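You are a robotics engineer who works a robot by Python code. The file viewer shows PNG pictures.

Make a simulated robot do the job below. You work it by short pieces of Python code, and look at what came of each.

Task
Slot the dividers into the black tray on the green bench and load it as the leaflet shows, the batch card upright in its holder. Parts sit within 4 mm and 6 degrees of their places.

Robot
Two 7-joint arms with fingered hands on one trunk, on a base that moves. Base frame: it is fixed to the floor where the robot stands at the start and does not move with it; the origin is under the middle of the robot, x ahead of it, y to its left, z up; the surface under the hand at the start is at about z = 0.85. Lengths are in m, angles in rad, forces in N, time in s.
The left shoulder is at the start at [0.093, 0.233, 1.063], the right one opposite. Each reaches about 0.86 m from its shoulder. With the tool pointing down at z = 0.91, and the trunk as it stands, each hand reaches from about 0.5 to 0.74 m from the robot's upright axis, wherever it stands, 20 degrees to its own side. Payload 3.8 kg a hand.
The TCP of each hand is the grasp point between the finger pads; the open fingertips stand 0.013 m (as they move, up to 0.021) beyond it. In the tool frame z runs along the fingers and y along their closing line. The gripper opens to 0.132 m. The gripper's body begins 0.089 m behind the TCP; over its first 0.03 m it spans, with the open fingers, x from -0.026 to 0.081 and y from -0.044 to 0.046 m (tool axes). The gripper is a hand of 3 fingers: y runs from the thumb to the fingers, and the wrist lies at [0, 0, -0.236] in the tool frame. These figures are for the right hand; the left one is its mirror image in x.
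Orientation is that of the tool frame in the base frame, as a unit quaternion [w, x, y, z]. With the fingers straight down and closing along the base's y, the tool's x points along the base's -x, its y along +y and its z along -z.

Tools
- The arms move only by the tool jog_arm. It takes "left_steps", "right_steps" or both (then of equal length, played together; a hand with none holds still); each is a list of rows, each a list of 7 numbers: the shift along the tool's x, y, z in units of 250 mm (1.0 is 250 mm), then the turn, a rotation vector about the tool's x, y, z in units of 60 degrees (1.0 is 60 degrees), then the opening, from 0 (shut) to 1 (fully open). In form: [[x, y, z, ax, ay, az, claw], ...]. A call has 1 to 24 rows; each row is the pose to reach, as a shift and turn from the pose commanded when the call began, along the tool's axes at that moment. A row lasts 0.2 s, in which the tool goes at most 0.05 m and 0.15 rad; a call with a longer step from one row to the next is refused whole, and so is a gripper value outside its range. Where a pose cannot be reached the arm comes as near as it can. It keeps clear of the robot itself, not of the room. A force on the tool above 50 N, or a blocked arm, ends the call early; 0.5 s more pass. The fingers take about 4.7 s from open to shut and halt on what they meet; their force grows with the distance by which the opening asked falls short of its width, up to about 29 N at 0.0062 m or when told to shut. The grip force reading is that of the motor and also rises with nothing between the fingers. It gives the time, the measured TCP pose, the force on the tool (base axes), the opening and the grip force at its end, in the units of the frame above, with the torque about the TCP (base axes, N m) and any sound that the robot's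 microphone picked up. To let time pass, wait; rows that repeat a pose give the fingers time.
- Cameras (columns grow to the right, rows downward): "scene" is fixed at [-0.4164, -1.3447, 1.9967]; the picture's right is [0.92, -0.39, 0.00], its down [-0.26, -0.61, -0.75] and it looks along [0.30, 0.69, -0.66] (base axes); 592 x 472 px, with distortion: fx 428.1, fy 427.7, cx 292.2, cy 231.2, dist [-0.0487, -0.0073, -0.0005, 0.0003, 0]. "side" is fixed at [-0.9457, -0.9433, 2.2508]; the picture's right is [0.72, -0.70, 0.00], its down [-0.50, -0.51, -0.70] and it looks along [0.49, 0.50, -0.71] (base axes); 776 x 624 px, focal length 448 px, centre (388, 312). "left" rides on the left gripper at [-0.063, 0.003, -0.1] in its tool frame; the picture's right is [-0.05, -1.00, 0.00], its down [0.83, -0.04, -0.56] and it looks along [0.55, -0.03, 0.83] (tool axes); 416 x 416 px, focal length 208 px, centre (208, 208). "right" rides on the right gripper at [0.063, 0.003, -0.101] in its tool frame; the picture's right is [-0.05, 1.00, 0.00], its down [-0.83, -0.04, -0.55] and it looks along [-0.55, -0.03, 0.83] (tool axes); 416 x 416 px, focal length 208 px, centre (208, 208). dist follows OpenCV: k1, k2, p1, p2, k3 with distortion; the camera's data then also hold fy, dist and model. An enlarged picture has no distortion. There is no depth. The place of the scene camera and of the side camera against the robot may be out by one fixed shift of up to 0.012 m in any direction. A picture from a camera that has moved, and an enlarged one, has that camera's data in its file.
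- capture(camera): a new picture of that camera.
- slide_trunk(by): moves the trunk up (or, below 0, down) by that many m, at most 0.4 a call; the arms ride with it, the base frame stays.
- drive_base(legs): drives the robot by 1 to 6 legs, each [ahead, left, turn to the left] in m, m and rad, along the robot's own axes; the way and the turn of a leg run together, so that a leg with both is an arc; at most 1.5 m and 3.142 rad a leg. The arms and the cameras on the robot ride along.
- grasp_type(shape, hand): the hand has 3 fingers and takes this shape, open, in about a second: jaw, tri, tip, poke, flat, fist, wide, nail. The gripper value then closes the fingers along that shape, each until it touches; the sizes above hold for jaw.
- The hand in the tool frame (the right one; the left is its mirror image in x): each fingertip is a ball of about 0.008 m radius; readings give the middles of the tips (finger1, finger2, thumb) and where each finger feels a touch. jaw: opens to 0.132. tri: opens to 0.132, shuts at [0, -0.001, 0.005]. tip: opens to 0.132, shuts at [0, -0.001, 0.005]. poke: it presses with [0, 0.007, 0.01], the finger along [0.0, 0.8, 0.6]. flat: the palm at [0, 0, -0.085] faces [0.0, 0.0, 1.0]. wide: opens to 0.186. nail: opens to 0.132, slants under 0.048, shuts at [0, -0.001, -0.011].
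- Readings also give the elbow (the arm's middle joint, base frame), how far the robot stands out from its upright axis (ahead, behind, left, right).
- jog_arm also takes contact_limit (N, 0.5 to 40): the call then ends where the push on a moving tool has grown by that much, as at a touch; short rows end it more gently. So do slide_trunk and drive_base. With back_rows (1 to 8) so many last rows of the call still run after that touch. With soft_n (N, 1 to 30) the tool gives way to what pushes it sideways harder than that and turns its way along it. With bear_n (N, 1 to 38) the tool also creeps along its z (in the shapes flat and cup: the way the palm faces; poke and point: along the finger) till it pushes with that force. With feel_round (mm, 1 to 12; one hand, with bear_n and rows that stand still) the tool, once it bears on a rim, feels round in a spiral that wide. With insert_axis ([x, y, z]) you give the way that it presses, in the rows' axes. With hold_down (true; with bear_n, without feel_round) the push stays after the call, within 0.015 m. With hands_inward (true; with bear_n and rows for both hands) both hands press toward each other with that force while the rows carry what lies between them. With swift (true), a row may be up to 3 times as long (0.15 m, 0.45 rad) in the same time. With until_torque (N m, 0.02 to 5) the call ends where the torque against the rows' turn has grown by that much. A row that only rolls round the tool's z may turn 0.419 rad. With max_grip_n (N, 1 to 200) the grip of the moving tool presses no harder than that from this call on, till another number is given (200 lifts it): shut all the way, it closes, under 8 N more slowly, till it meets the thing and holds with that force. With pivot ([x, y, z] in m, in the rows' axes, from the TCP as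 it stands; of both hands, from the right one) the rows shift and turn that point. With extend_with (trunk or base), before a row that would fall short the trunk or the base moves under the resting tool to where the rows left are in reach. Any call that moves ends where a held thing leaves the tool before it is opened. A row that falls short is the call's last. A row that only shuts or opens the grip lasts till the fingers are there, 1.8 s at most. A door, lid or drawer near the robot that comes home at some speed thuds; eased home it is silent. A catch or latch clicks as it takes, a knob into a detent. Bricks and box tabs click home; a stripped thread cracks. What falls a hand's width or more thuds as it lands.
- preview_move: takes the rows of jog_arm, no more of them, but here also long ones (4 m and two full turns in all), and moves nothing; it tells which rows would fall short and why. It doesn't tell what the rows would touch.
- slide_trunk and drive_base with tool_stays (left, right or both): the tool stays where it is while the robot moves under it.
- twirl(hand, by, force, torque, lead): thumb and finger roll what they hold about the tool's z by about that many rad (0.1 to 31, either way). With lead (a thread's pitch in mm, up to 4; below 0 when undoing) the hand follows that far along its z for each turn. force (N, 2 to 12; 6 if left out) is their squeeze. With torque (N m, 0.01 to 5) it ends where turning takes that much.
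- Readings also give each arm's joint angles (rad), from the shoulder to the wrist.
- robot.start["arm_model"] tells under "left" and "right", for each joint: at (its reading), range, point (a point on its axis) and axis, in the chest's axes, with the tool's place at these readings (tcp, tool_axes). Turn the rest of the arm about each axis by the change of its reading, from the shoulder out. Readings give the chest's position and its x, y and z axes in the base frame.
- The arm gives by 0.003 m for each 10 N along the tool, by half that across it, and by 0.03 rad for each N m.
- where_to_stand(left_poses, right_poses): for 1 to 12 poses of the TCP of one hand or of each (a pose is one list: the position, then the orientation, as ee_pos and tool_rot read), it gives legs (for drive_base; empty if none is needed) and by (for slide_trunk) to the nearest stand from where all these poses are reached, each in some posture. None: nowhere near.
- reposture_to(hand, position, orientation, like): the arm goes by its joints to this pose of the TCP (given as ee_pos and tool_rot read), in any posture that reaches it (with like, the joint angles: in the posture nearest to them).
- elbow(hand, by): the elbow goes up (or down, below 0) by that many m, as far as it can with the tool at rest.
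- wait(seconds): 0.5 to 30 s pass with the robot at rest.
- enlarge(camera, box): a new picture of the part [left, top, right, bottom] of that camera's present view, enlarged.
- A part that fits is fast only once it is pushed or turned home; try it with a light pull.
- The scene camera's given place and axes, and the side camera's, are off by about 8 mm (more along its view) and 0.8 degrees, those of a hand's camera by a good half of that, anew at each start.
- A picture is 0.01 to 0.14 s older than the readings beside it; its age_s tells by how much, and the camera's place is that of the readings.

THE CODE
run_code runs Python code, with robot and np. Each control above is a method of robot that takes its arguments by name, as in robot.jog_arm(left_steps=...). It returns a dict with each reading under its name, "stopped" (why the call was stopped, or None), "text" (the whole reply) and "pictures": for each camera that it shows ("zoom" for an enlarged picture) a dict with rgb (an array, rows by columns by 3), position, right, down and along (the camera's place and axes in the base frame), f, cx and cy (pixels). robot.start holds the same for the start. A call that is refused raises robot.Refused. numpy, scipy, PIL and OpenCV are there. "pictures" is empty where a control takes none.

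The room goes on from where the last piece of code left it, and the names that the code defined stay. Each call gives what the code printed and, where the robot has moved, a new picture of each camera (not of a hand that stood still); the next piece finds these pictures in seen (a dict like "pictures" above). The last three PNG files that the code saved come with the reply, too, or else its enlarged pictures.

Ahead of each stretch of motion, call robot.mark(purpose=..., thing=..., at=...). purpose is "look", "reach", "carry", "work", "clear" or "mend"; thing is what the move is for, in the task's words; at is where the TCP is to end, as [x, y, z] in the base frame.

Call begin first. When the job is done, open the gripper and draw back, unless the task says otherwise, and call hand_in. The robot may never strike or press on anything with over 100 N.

Request:
begin()

```text
The code runs in /workdir/runs/start0.
time_s: 0.0
left_ee_pos: [0.438, -0.039, 0.987]
left_tool_rot: [0.0, 0.0, 1.0, 0.0]
left_contact_force: [-0.4, 0.9, 0.1]
left_moment: [0.01, -0.05, -0.01]
left_opening: 0.1318
left_finger_force: 0.1
left_shape: jaw
left_fingertips: [[-0.0119, 0.0745, 0.0048], [0.0116, 0.0748, 0.0061], [-0.0001, -0.0752, 0.0037]]
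left_joint angles: [2.309, 0.653, -1.18, 1.634, -1.265, 1.756, -0.028]
left_elbow: [0.4029, 0.2517, 1.1583]
right_ee_pos: [0.3027, -0.3654, 1.1986]
right_tool_rot: [0.001, 0.001, 1.0, 0.0]
right_contact_force: [-0.1, -0.1, -0.6]
right_moment: [-0.02, 0.01, -0.03]
right_opening: 0.132
right_finger_force: 0.1
right_shape: jaw
right_fingertips: [[0.0118, 0.0738, 0.0049], [-0.0113, 0.0741, 0.0052], [-0.0004, -0.075, 0.0043]]
right_joint angles: [0.976, 2.496, 0.087, 1.632, -0.604, 2.009, 1.962]
right_elbow: [0.0565, -0.4495, 1.2866]
trunk travel left (down, up): [-0.352, 0.129]
robot x, y, heading: [0.0034, -0.0012, -0.003]
stands out: [0.525, 0.28, 0.316, 0.527]
chest position: [0.0462, -0.0005, 1.0521]
chest axes: [[0.8756, 0.0, -0.483], [0.0, 1.0, 0.0], [0.483, 0.0, 0.8756]]
at 0 s; pictures: scene, right, left, side
```

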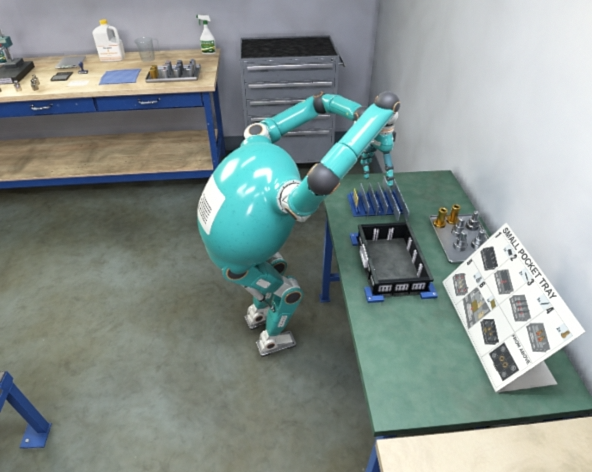

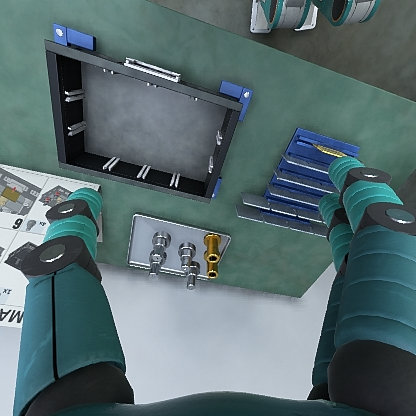

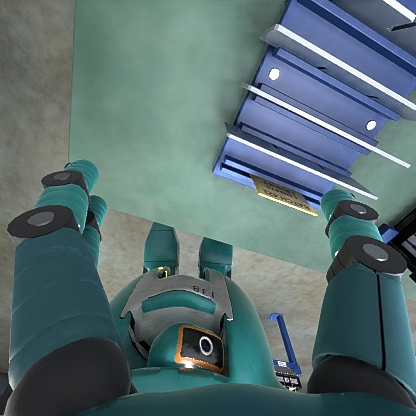

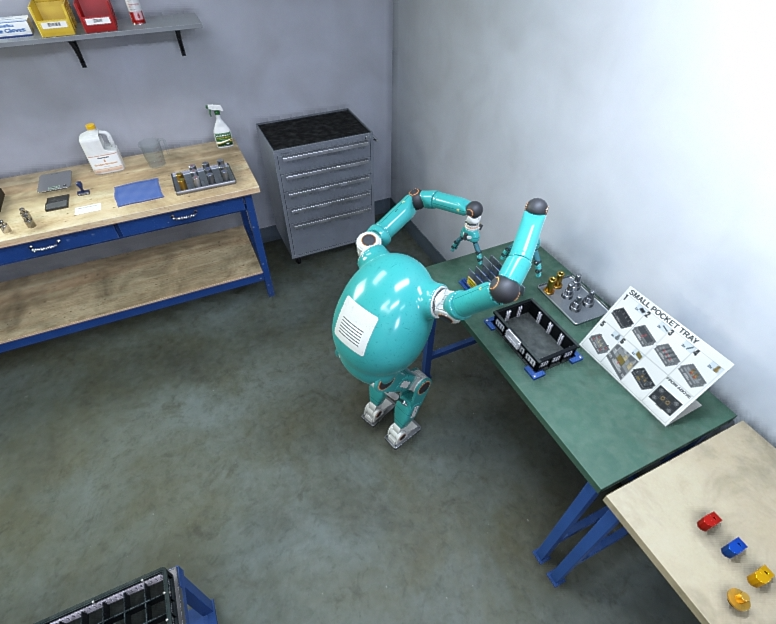

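```python
from PIL import Image
import cv2
def save(p,name):
    Image.fromarray(np.asarray(p['rgb']).astype(np.uint8)).save(name)
r=robot.enlarge(camera='scene',box=[435,215,592,400]); p=r['pictures']['zoom']; print(p['rgb'].shape, r['text']); save(p,'a.png')
r=robot.enlarge(camera='side',box=[575,280,740,430]); p=r['pictures']['zoom']; save(p,'b.png')
r=robot.enlarge(camera='scene',box=[335,170,505,310]); p=r['pictures']['zoom']; save(p,'c.png')
print(robot.start.keys())
print(robot.start['arm_model'])
```

```text
(476, 592, 3) 2.48 times; it has an f, cx and cy of its own
dict_keys(['stopped', 'text', 'time_s', 'left_ee_pos', 'left_tool_rot', 'left_contact_force', 'left_moment', 'left_opening', 'left_finger_force', 'left_shape', 'left_fingertips', 'left_joint angles', 'left_elbow', 'right_ee_pos', 'right_tool_rot', 'right_contact_force', 'right_moment', 'right_opening', 'right_finger_force', 'right_shape', 'right_fingertips', 'right_joint angles', 'right_elbow', 'trunk travel left (down, up)', 'robot x, y, heading', 'stands out', 'chest position', 'chest axes', 'pictures', 'arm_model'])
{'left': {'at': [2.30942, 0.65328, -1.17932, 1.63328, -1.26571, 1.75545, -0.02845], 'range': [[-1.15192, 2.96706], [-0.40143, 2.56563], [-2.56563, 2.56563], [0.03491, 2.51327], [-2.86234, 2.86234], [-2.00713, 2.00713], [-3.00197, 3.00197]], 'point': [[0.02, 0.1739, 0.0], [0.0351, 0.2328, 0.0326], [0.1022, 0.2467, 0.1009], [0.2581, 0.2504, 0.2666], [0.2725, 0.1592, 0.3045], [0.2596, -0.0396, 0.3398], [0.2862, -0.0396, 0.2916]], 'axis': [[0.0, -0.9553, -0.2955], [-0.6733, -0.2185, 0.7063], [-0.6937, -0.1439, -0.7058], [0.72, -0.1664, -0.6737], [0.0637, 0.9826, -0.1745], [0.8754, 0.029, 0.4825], [-0.4827, 0.0, 0.8758]], 'slides': [False, False, False, False, False, False, False], 'tcp':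 [0.3737, -0.0396, 0.1328], 'tool_axes': [[-0.8758, -0.0005, -0.4827], [-0.0004, 1.0, -0.0002], [0.4827, 0.0, -0.8758]]}, 'right': {'at': [0.97616, 2.496, 0.08709, 1.63153, -0.60371, 2.00818, 1.96175], 'range': [[-1.15192, 2.96706], [-0.40143, 2.56563], [-2.56563, 2.56563], [0.03491, 2.51327], [-2.86234, 2.86234], [-2.00713, 2.00713], [-3.00197, 3.00197]], 'point': [[0.02, -0.1739, 0.0], [0.0369, -0.2403, 0.0086], [-0.01, -0.3058, 0.062], [-0.1046, -0.4498, 0.2108], [-0.0677, -0.4364, 0.3025], [0.0391, -0.3666, 0.4595], [0.0657, -0.3666, 0.4114]], 'axis': [[0.0, -0.9553, 0.2955], [-0.5602, -0.2448, -0.7913], [-0.4848, -0.6778, 0.5529], [-0.7179, 0.6694, 0.1912], [0.5281, 0.3447, 0.7761], [-0.3335, 0.9247, -0.1838], [0.4838, 0.0006, -0.8752]], 'slides': [False, False, False, False, False, False, False], 'tcp': [0.1535, -0.3665, 0.2527], 'tool_axes': [[-0.8752, 0.0003, -0.4838], [0.0, 1.0, 0.0006], [0.4838, 0.0006, -0.8752]]}}
at 0 s; pictures: a.png, b.png, c.png
```

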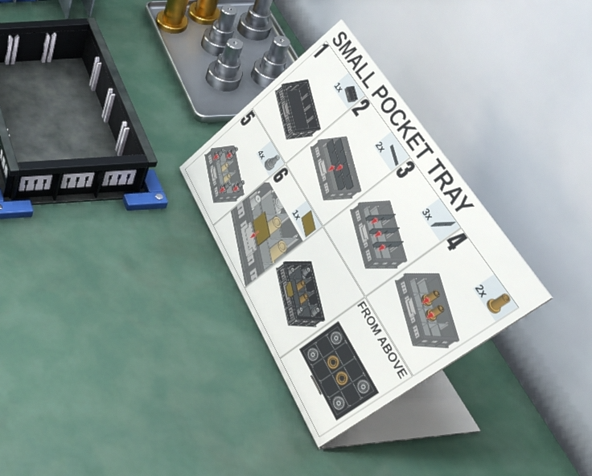

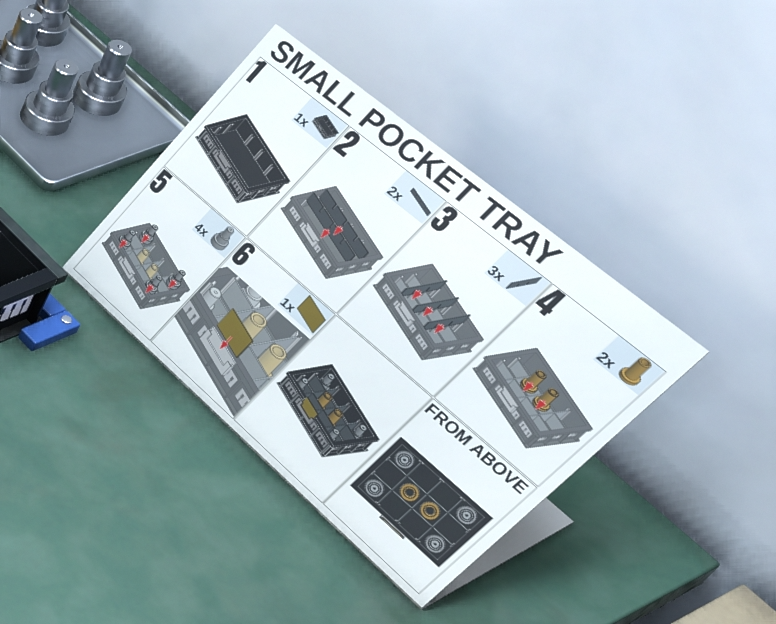

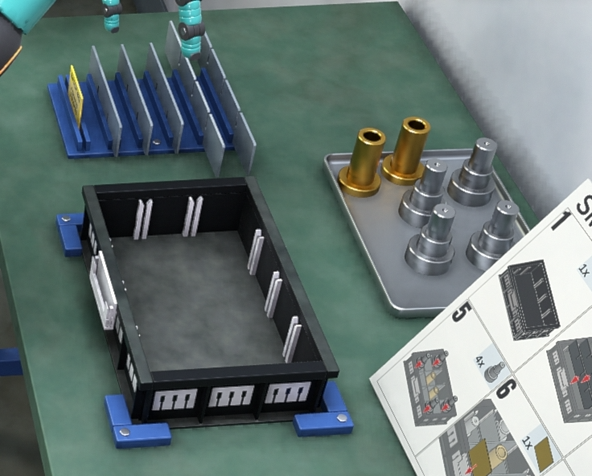

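```python
def zoom(cam,box,name=None):
    r=robot.enlarge(camera=cam,box=box); p=r['pictures']['zoom']
    if name: save(p,name)
    return p
zoom('side',[630,355,715,425],'a.png')
zoom('side',[585,320,665,385],'b.png')
zoom('side',[625,315,715,390],'c.png')
print({k:v for k,v in p.items() if k!='rgb'})
```

```text
{'position': array([-0.4164, -1.3447,  1.9967]), 'right': array([ 0.9194, -0.3933,  0.    ]), 'down': array([-0.2591, -0.6057, -0.7523]), 'along': array([ 0.2959,  0.6917, -0.6588]), 'f': 1433.9, 'cx': -137.5, 'cy': 207.6, 'age_s': 0.123}
at 0 s; pictures: a.png, b.png, c.png
```

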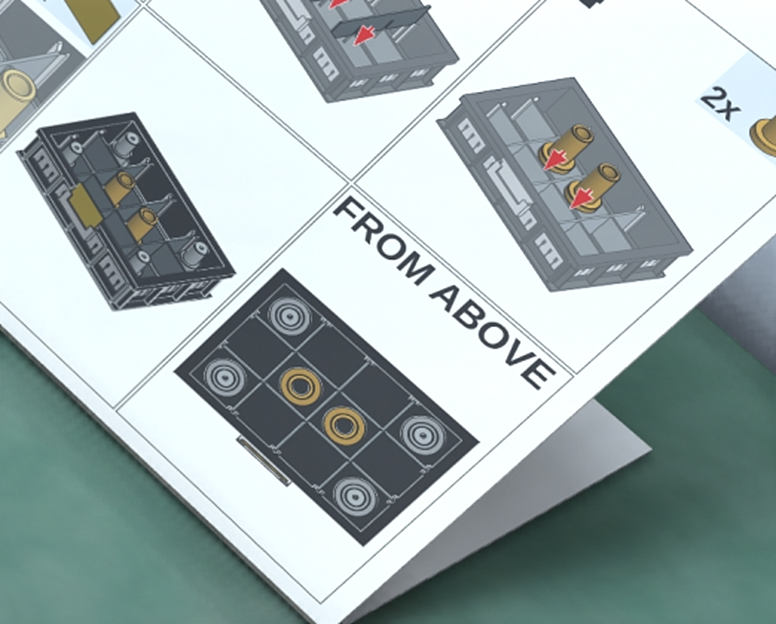

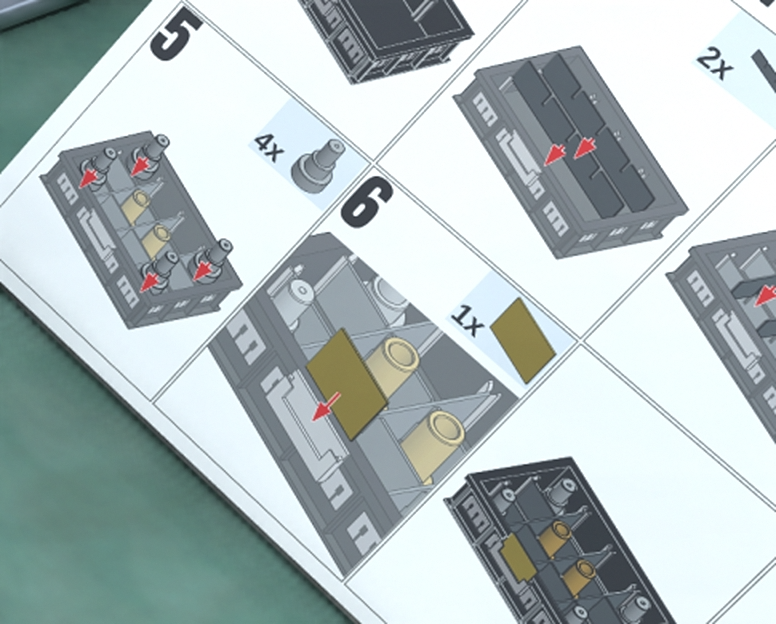

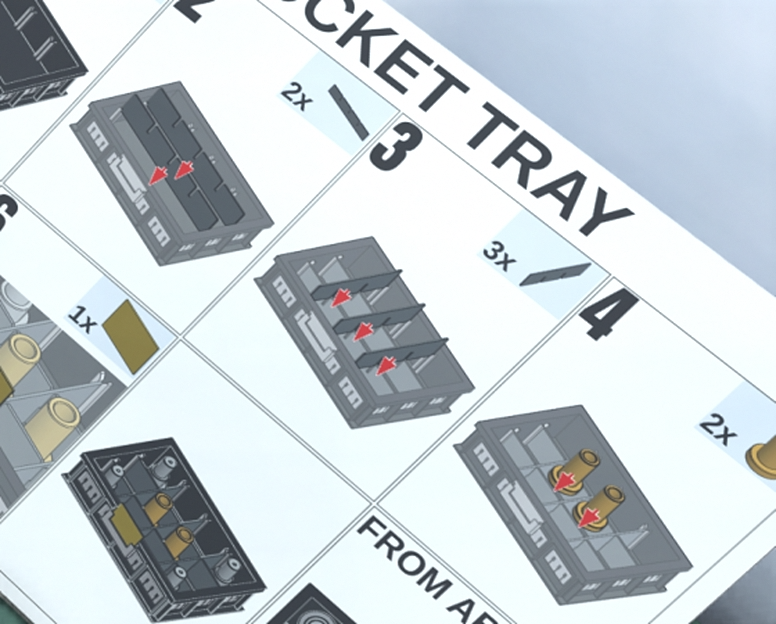

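```python
Z={}
Z['sc_rack']=zoom('scene',[340,172,420,236],'a.png')
Z['r_rack']=zoom('right',[228,115,368,255],'b.png')
Z['l_rack']=zoom('left',[200,10,416,226],'c.png')
for k in Z: print(k,{a:b for a,b in Z[k].items() if a!='rgb'},Z[k]['rgb'].shape)
```

```text
sc_rack {'position': array([-0.4164, -1.3447,  1.9967]), 'right': array([ 0.9194, -0.3933,  0.    ]), 'down': array([-0.2591, -0.6057, -0.7523]), 'along': array([ 0.2959,  0.6917, -0.6588]), 'f': 3145.0, 'cx': -351.6, 'cy': 438.8, 'age_s': 0.123} (476, 592, 3)
r_rack {'position': array([ 0.2392, -0.3626,  1.2986]), 'right': array([0.052 , 0.9986, 0.    ]), 'down': array([ 0.83  , -0.0432,  0.556 ]), 'along': array([ 0.5553, -0.0289, -0.8311]), 'f': 617.6, 'cx': -59.4, 'cy': 276.3, 'age_s': 0.048} (416, 416, 3)
l_rack {'position': array([ 0.5015, -0.0363,  1.0879]), 'right': array([ 5.410e-02, -9.985e-01,  4.000e-04]), 'down': array([-0.8303, -0.0448,  0.5555]), 'along': array([-0.5547, -0.0305, -0.8316]), 'f': 400.3, 'cx': 15.4, 'cy': 381.3, 'age_s': 0.046} (416, 416, 3)
at 0 s; pictures: a.png, b.png, c.png
```

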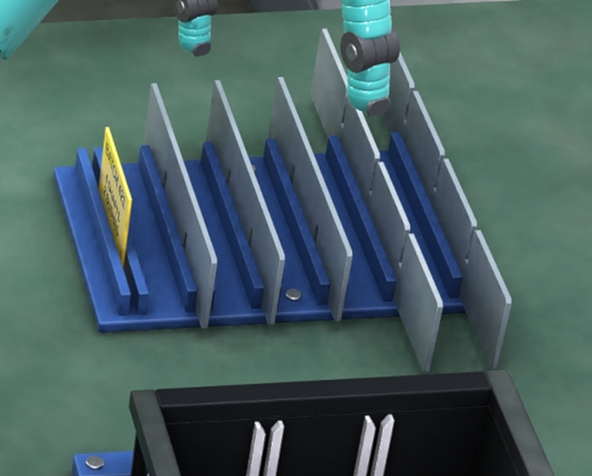

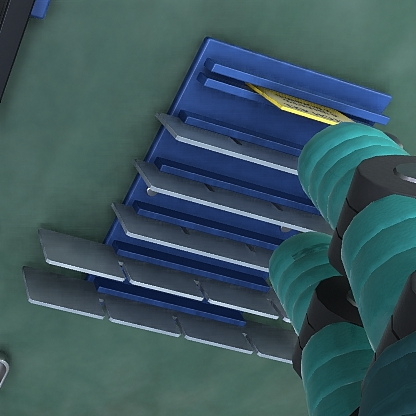

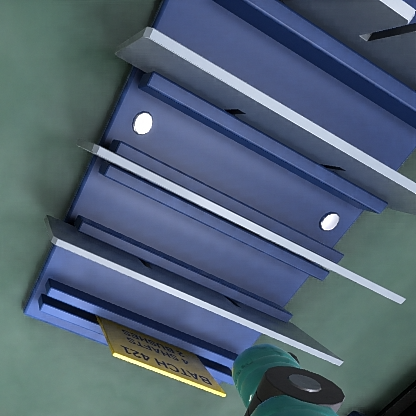

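```python
from scipy.spatial.transform import Rotation as Rot
from scipy.optimize import least_squares
np.set_printoptions(precision=4,suppress=True,linewidth=160)
def ray(p,u,v):
    d=np.array(p['along'])+np.array(p['right'])*(u-p['cx'])/p['f']+np.array(p['down'])*(v-p['cy'])/p['f']
    return np.array(p['position']),d/np.linalg.norm(d)
def onz(p,u,v,z):
    o,d=ray(p,u,v); return o+d*(z-o[2])/d[2]
def proj(p,X):
    X=np.asarray(X,float)-np.array(p['position']); z=X@np.array(p['along'])
    return np.stack([p['cx']+p['f']*(X@np.array(p['right']))/z,p['cy']+p['f']*(X@np.array(p['down']))/z],-1)
def tri(obs):
    A=np.zeros((3,3));b=np.zeros(3);R=[]
    for p,u,v in obs:
        o,d=ray(p,u,v);M=np.eye(3)-np.outer(d,d);A+=M;b+=M@o;R.append((o,M))
    X=np.linalg.solve(A,b); return X,[np.linalg.norm(M@(X-o)) for o,M in R]
def saveup(p,name,s=2):
    im=Image.fromarray(np.asarray(p['rgb']).astype(np.uint8)); im=im.resize((im.width*s,im.height*s),Image.BICUBIC); im.save(name)
Z['sc_tray']=zoom('scene',[342,218,447,303]); saveup(Z['sc_tray'],'a.png')
Z['r_tray']=zoom('right',[38,5,258,225]); saveup(Z['r_tray'],'b.png')
Z['si_tray']=zoom('side',[480,295,588,382]); saveup(Z['si_tray'],'c.png')
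```

```text
at 0 s; pictures: a.png, b.png, c.png
```

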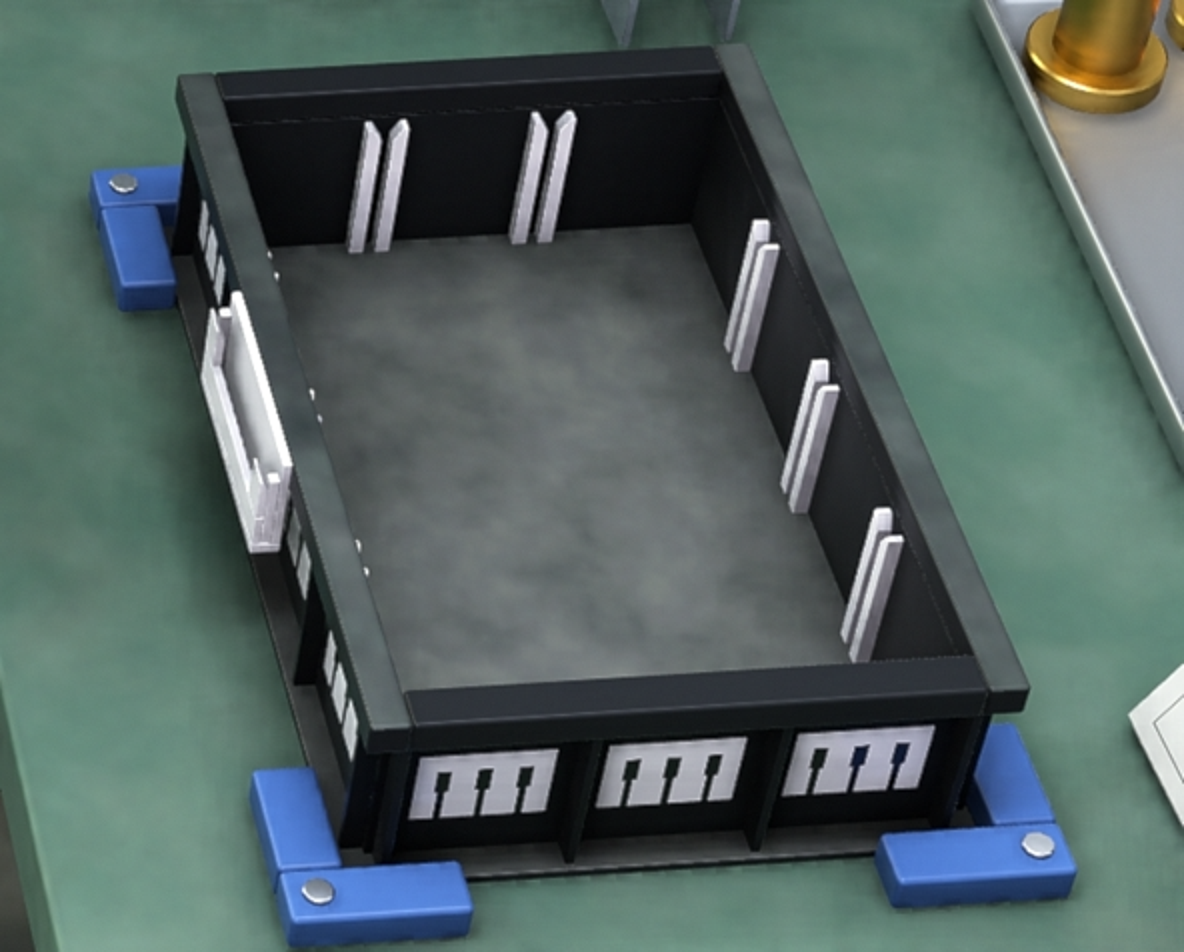

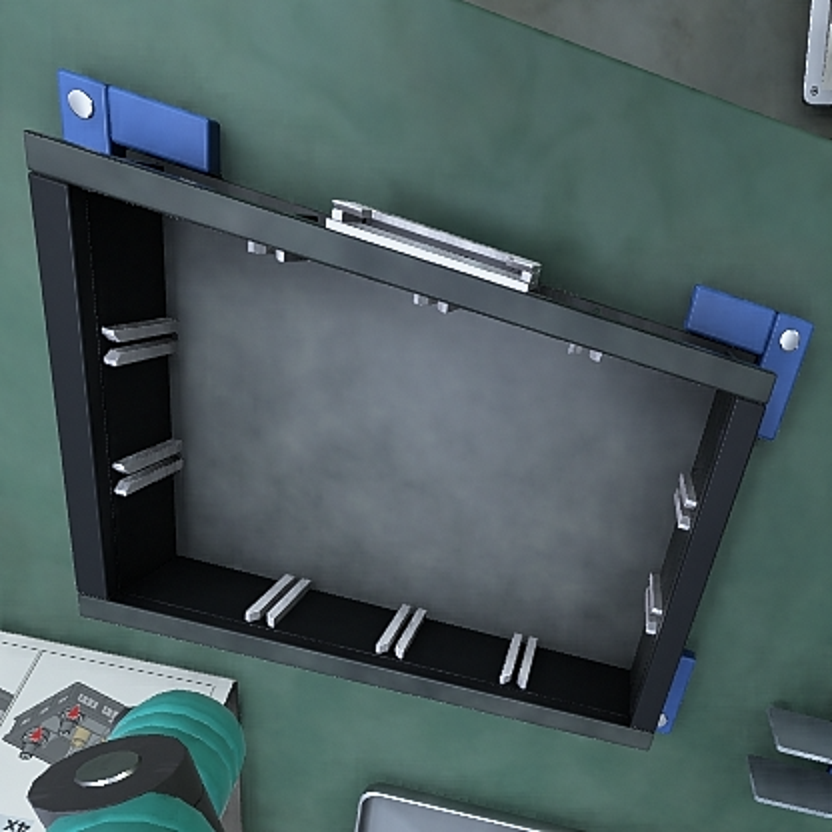

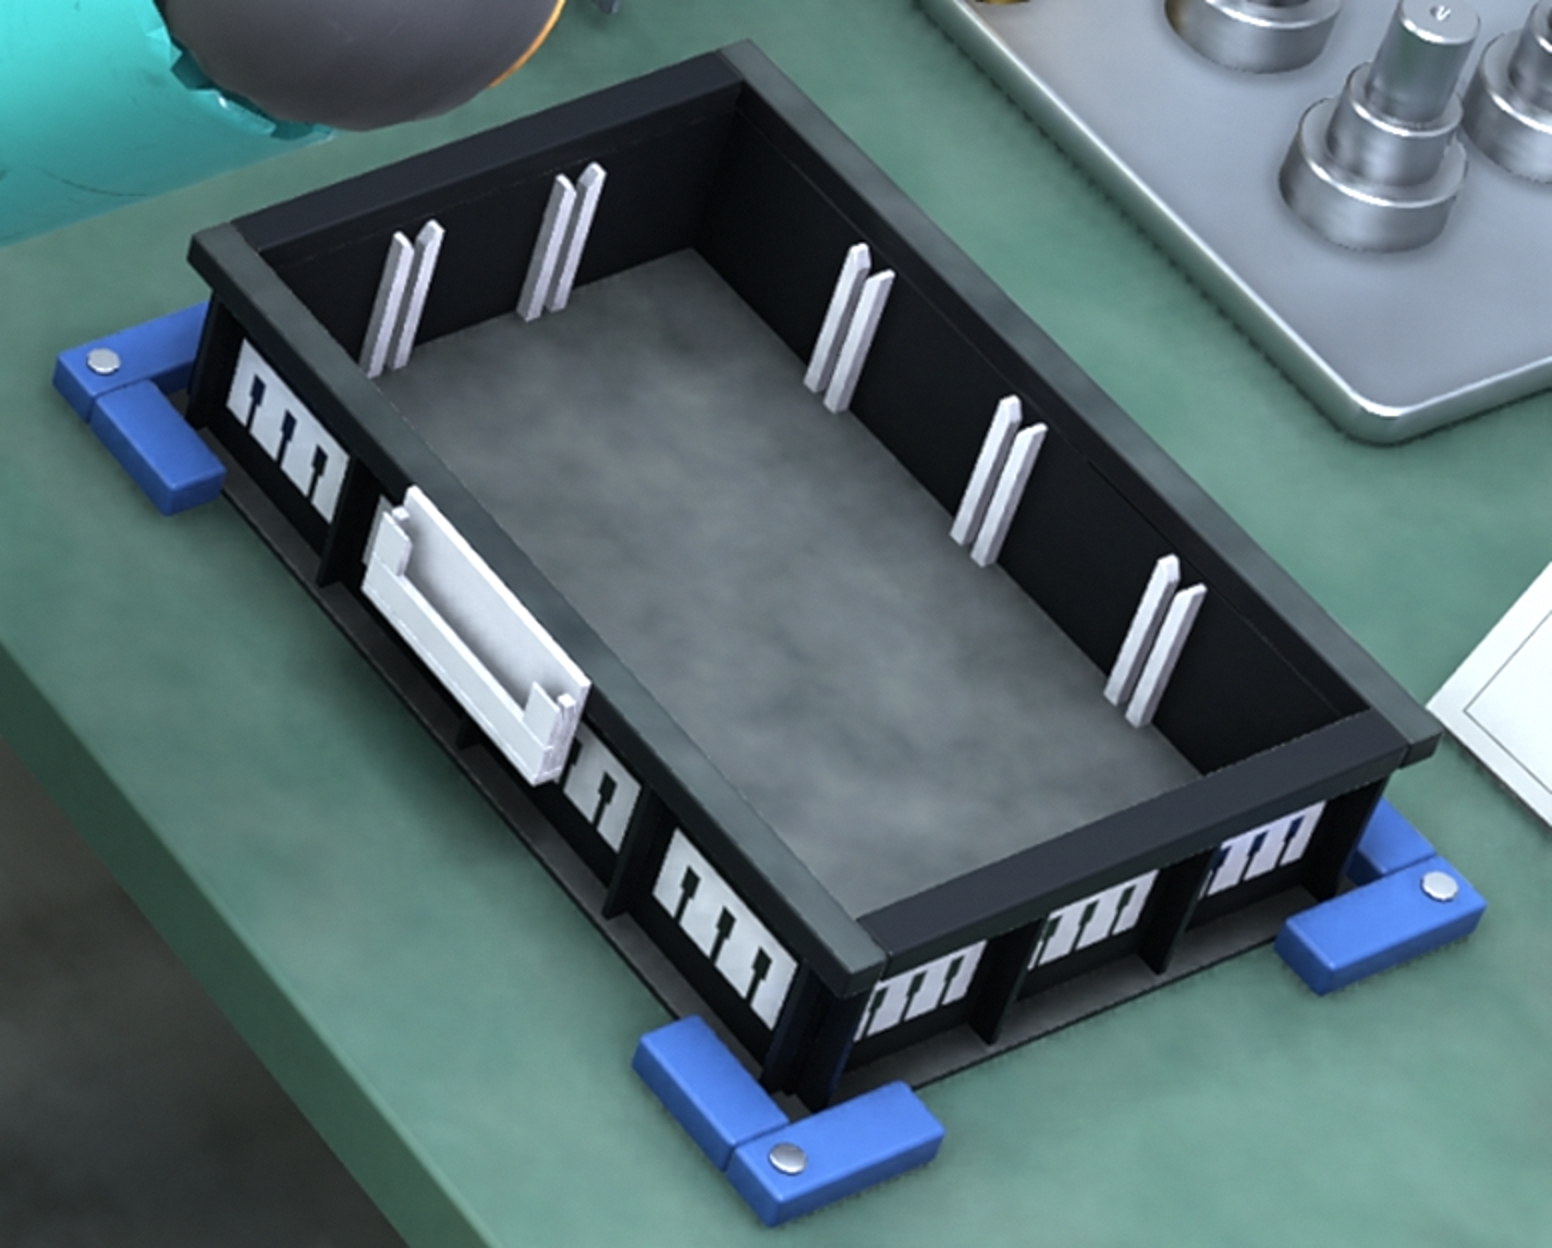

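```python
O={}  # name -> list of (picture key,u,v)
def add(k,s,**pts):
    for n,(u,v) in pts.items():
        O.setdefault(n,{})[k]=(u/s,v/s)
add('sc_tray',2,NL=(179,76),FL=(747,44),FR=(1028,686),NR=(370,732),sNL=(123,183),sNR=(318,890),sFR=(1038,844))
add('r_tray',2,NR=(24,130),NL=(775,373),FL=(648,749),FR=(80,616),sNR=(80,103),sNL=(789,340))
add('si_tray',2,NL=(192,237),FL=(748,39),FR=(1440,735),NR=(850,974),sNL=(103,360),sNR=(787,1157),sFR=(1439,884))
for n in O:
    X,e=tri([(Z[k],*uv) for k,uv in O[n].items()]); print(n,X,np.array(e))
Z['sc_parts']=zoom('scene',[420,196,500,260]); saveup(Z['sc_parts'],'a.png')
Z['r_parts']=zoom('right',[120,190,240,310]); saveup(Z['r_parts'],'b.png')
Z['si_parts']=zoom('side',[533,262,613,326]); saveup(Z['si_parts'],'c.png')
```

```text
NL [ 0.2881 -0.3108  0.9429] [0.0111 0.0018 0.0097]
FL [ 0.4732 -0.3738  0.9415] [0.0138 0.0066 0.0085]
FR [ 0.3826 -0.6517  0.9342] [0.0147 0.0045 0.0112]
NR [ 0.1965 -0.5865  0.9337] [0.0114 0.0031 0.0095]
sNL [ 0.2818 -0.2957  0.8843] [0.0106 0.0016 0.0095]
sNR [ 0.1819 -0.5935  0.8759] [0.0119 0.0026 0.0103]
sFR [ 0.3946 -0.6662  0.8745] [0.0122 0.0122]
at 0 s; pictures: a.png, b.png, c.png
```

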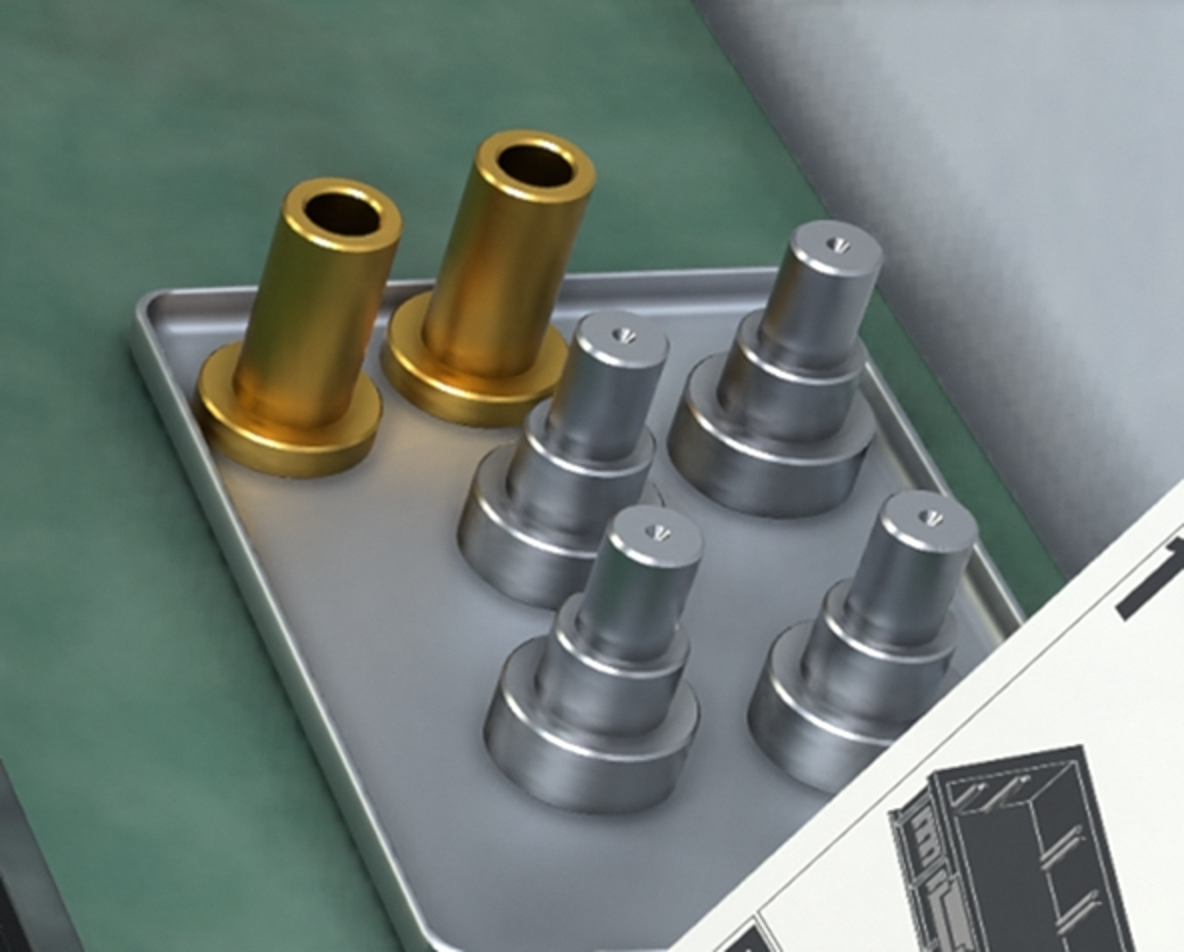

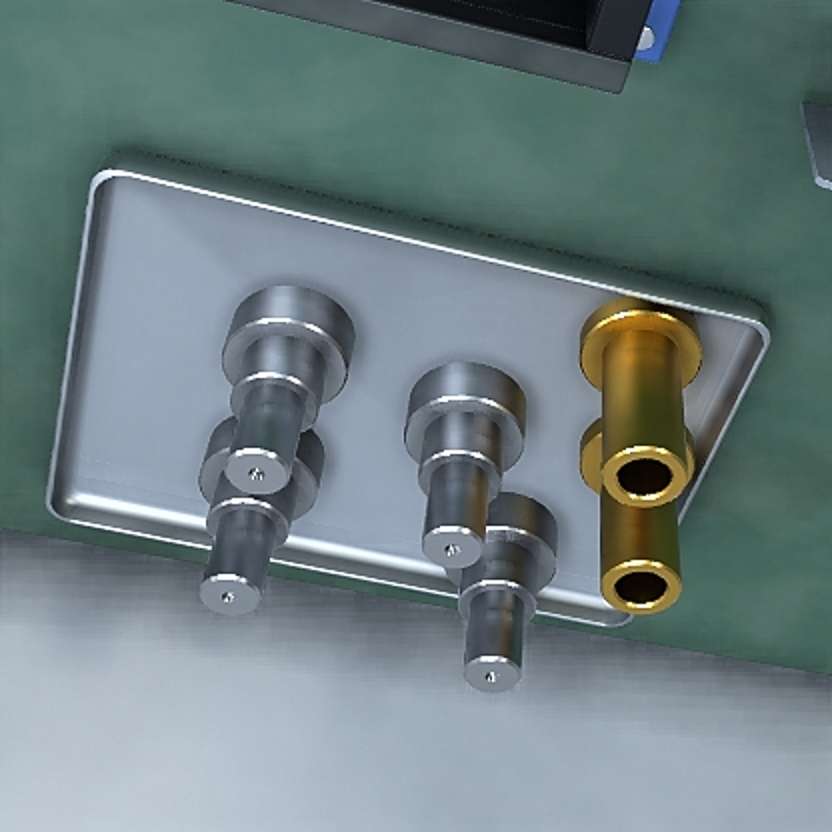

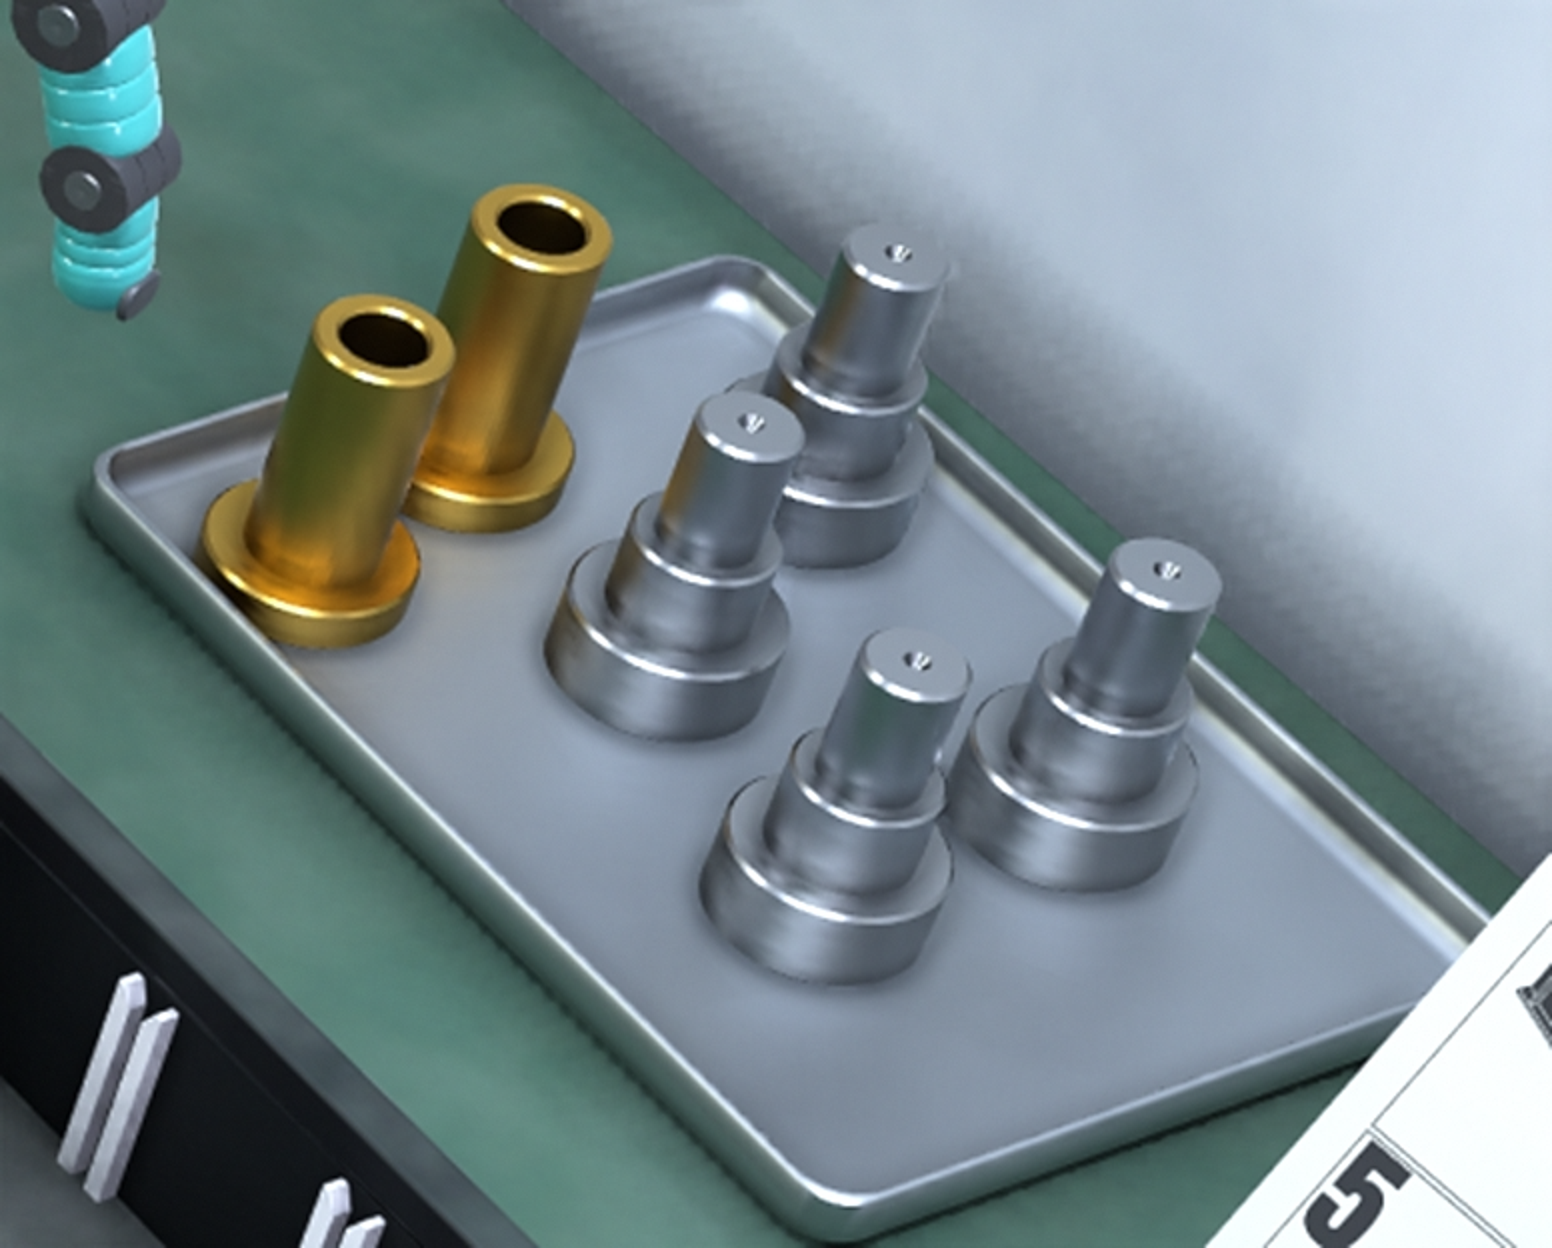

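```python
add('sc_parts',2,B1=(343,213),B2=(535,165),S1=(623,336),S2=(837,245),S3=(657,532),S4=(930,517))
add('r_parts',2,B1=(644,477),B2=(641,587),S1=(452,550),S2=(492,677),S3=(256,474),S4=(229,597))
add('si_parts',2,B1=(384,340),B2=(541,228),S1=(751,423),S2=(898,252),S3=(917,660),S4=(1166,571))
saveup(Z['sc_rack'],'a.png')
Z['si_rack']=zoom('side',[445,230,525,294]); saveup(Z['si_rack'],'b.png')
saveup(Z['r_rack'],'c.png',3)
```

```text
at 0 s; pictures: a.png, b.png, c.png
```

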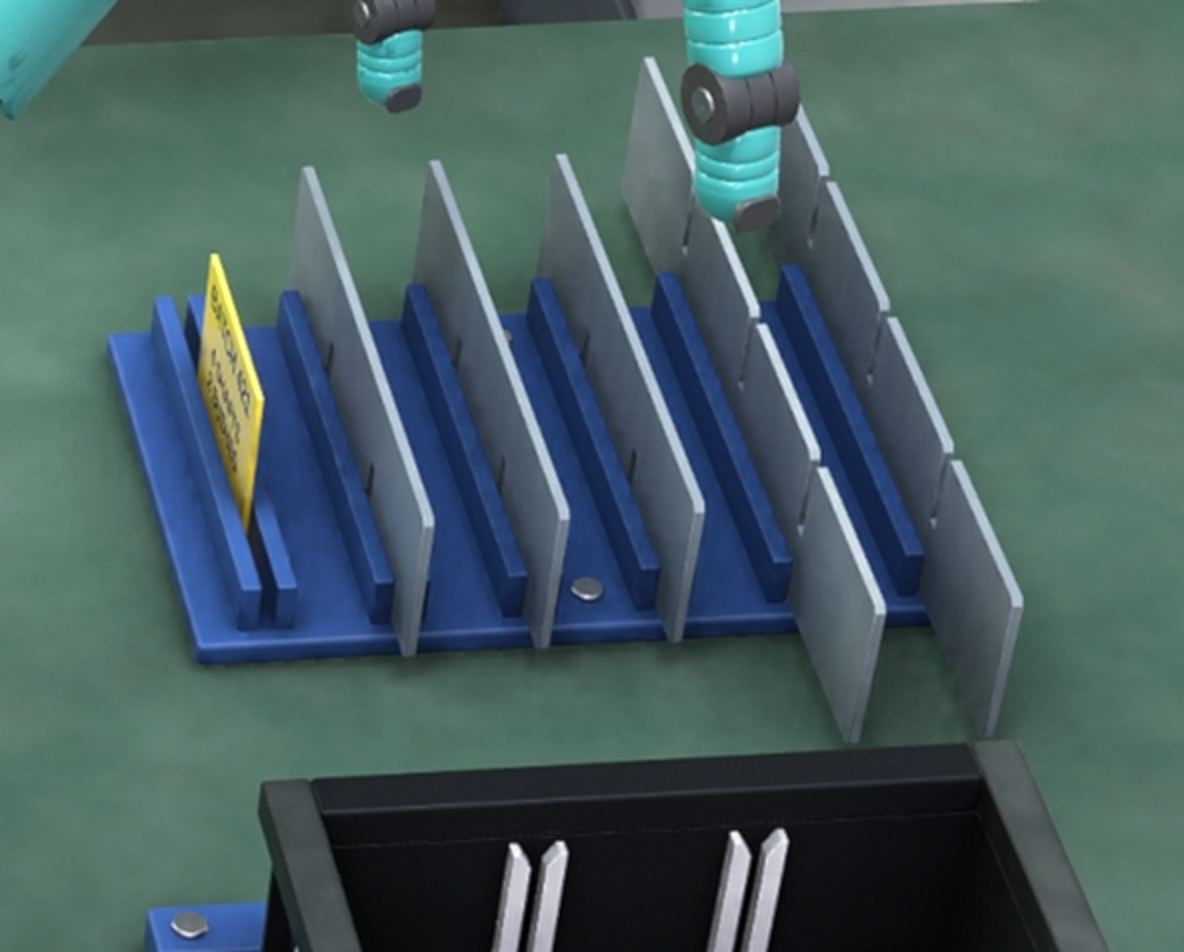

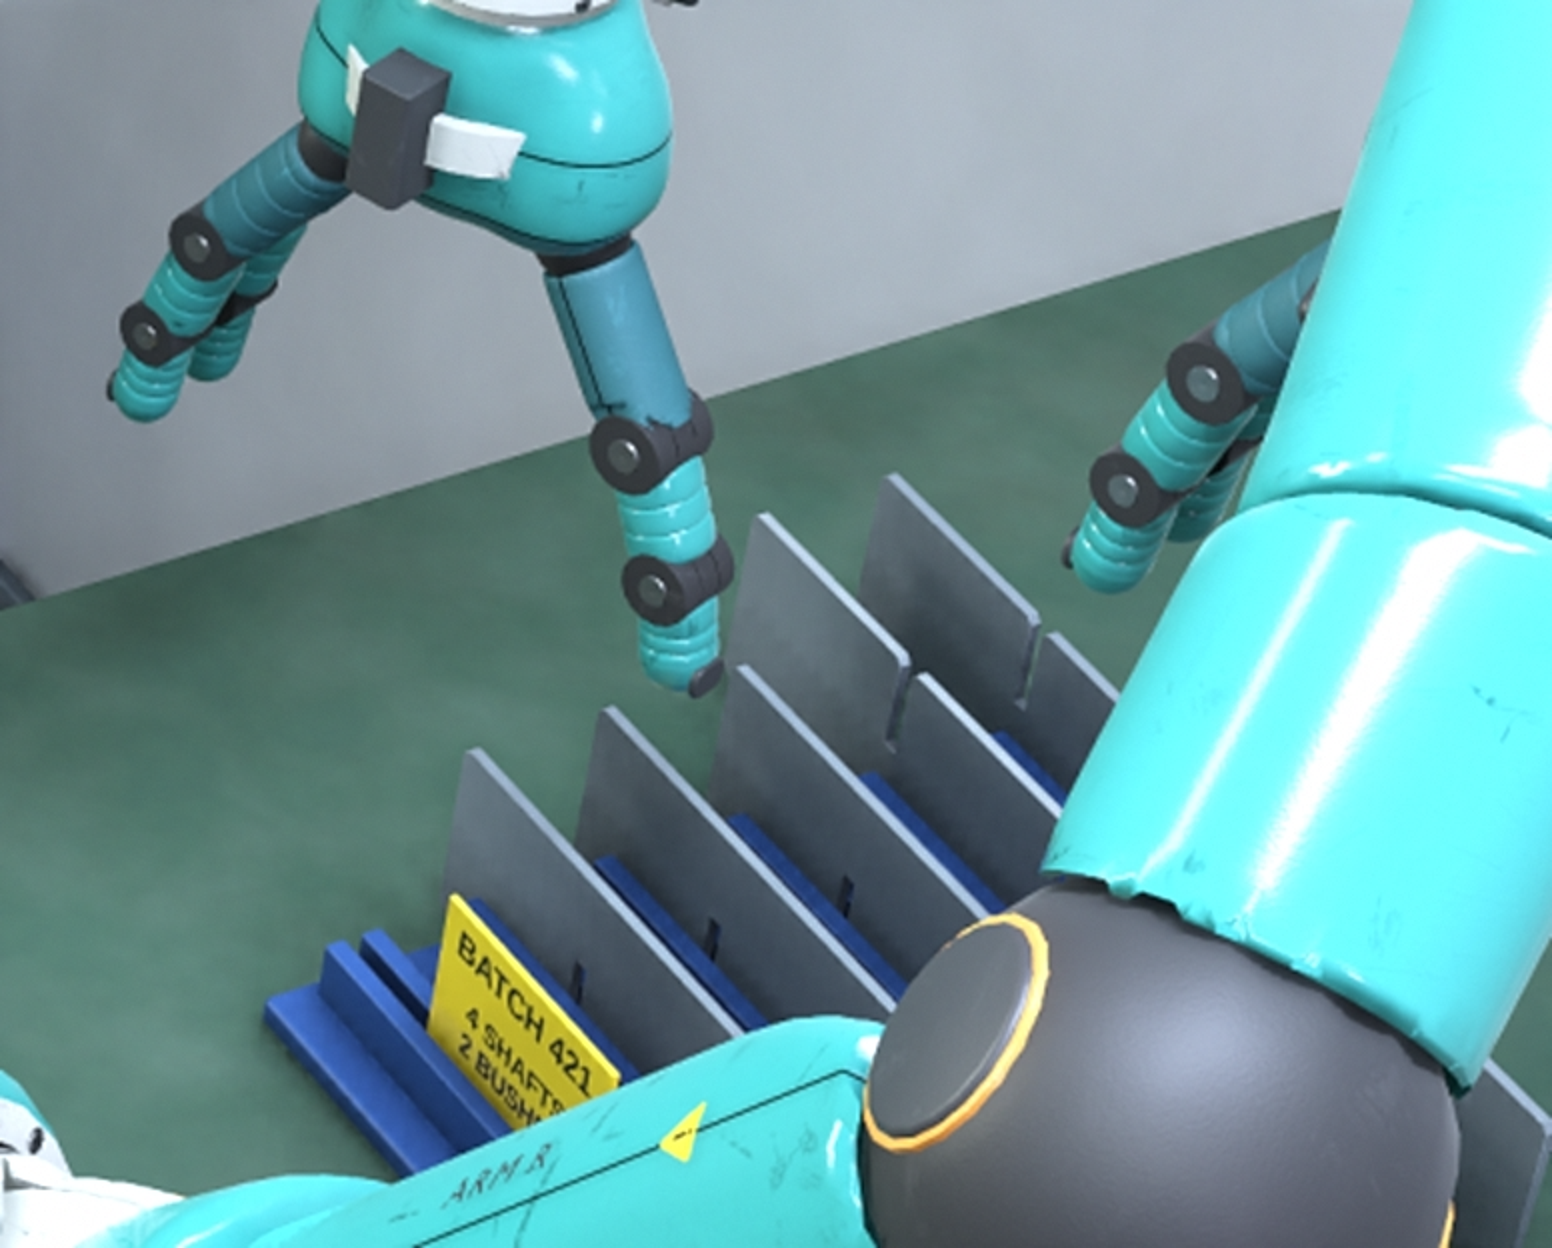

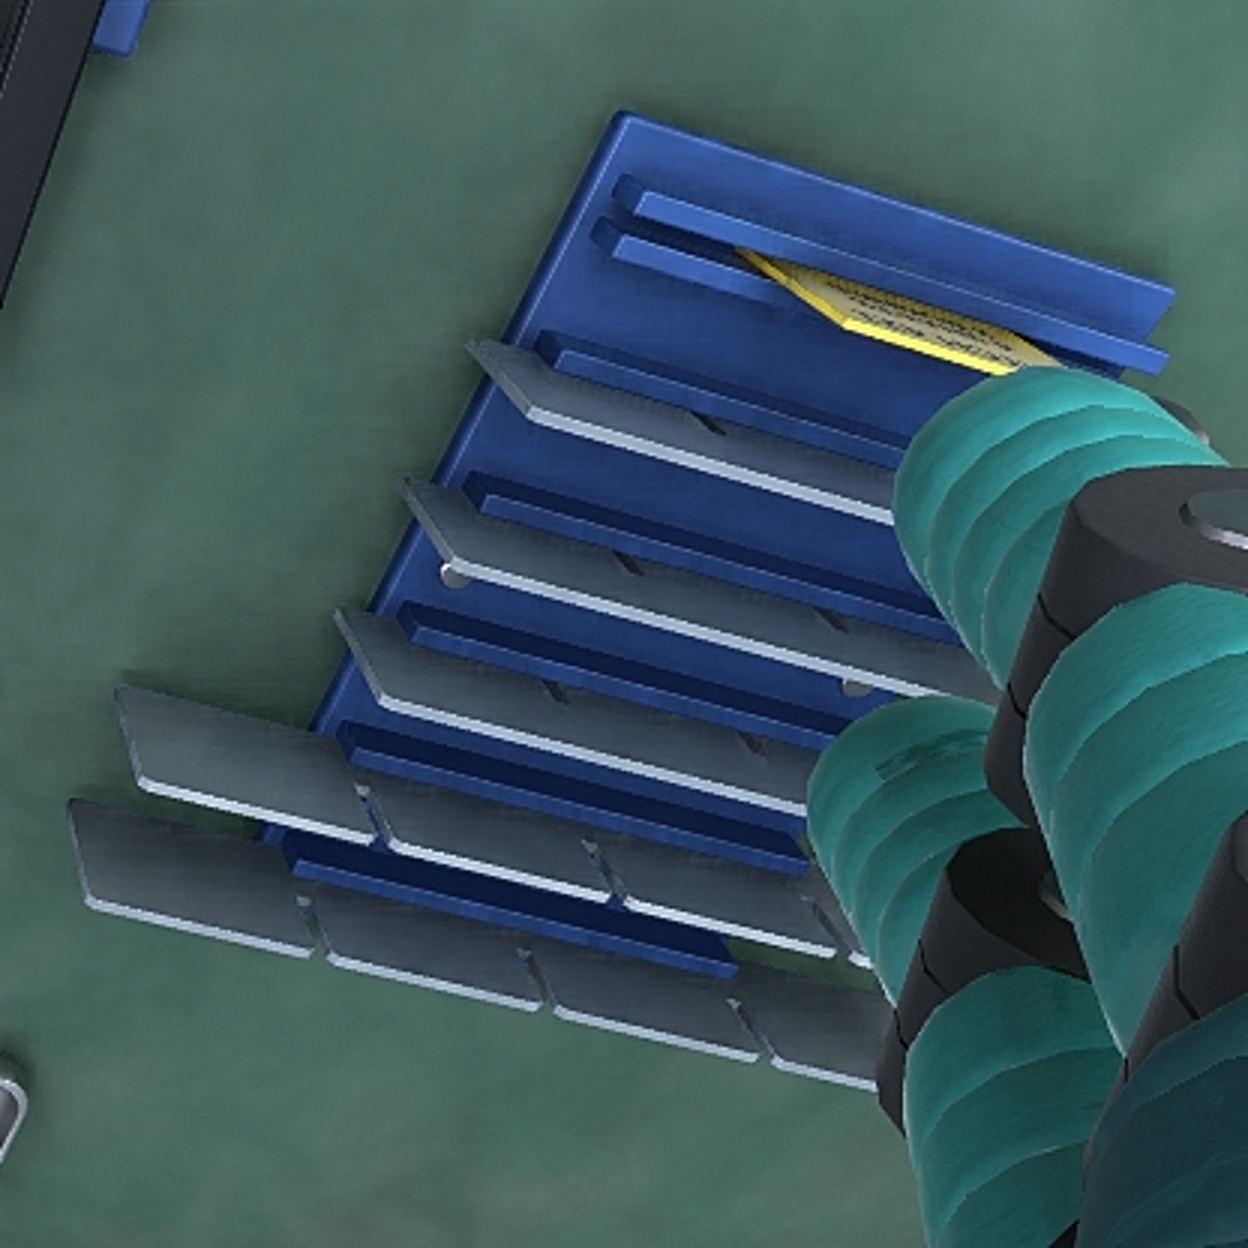

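```python
saveup(Z['l_rack'],'a.png',3)
Z['sc_hand']=zoom('scene',[335,115,425,190]); saveup(Z['sc_hand'],'b.png')
Z['si_hand']=zoom('side',[440,195,555,287]); saveup(Z['si_hand'],'c.png')
S0=robot.start
def R_of(q): return Rot.from_quat([q[1],q[2],q[3],q[0]]).as_matrix()
for h in ['left','right']:
    R=R_of(S0[h+'_tool_rot']); P=np.array(S0[h+'_ee_pos'])
    T=P+np.array(S0[h+'_fingertips'])@R.T
    print(h,T,2*proj(Z['sc_hand'],T),2*proj(Z['si_hand'],T))
    print(S0[h+'_tool_rot'],S0[h+'_ee_pos'])
```

```text
left [[ 0.4499  0.0355  0.9822]
 [ 0.4264  0.0358  0.9809]
 [ 0.4381 -0.1142  0.9833]] [[208.171  620.663 ]
 [148.1797 637.7286]
 [397.8427 850.6123]] [[209.9381 727.3046]
 [164.8801 759.2213]
 [538.345  937.2575]]
[0.0, 0.0, 1.0, 0.0] [0.438, -0.039, 0.987]
right [[ 0.2911 -0.2916  1.1937]
 [ 0.3142 -0.2913  1.1934]
 [ 0.303  -0.4404  1.1943]] [[348.3166 675.2979]
 [421.1214 657.4967]
 [684.4125 957.4286]] [[ 834.4068  870.6514]
 [ 881.9769  834.9785]
 [1320.9556 1098.4349]]
[0.001, 0.001, 1.0, 0.0] [0.3027, -0.3654, 1.1986]
at 0 s; pictures: a.png, b.png, c.png
```

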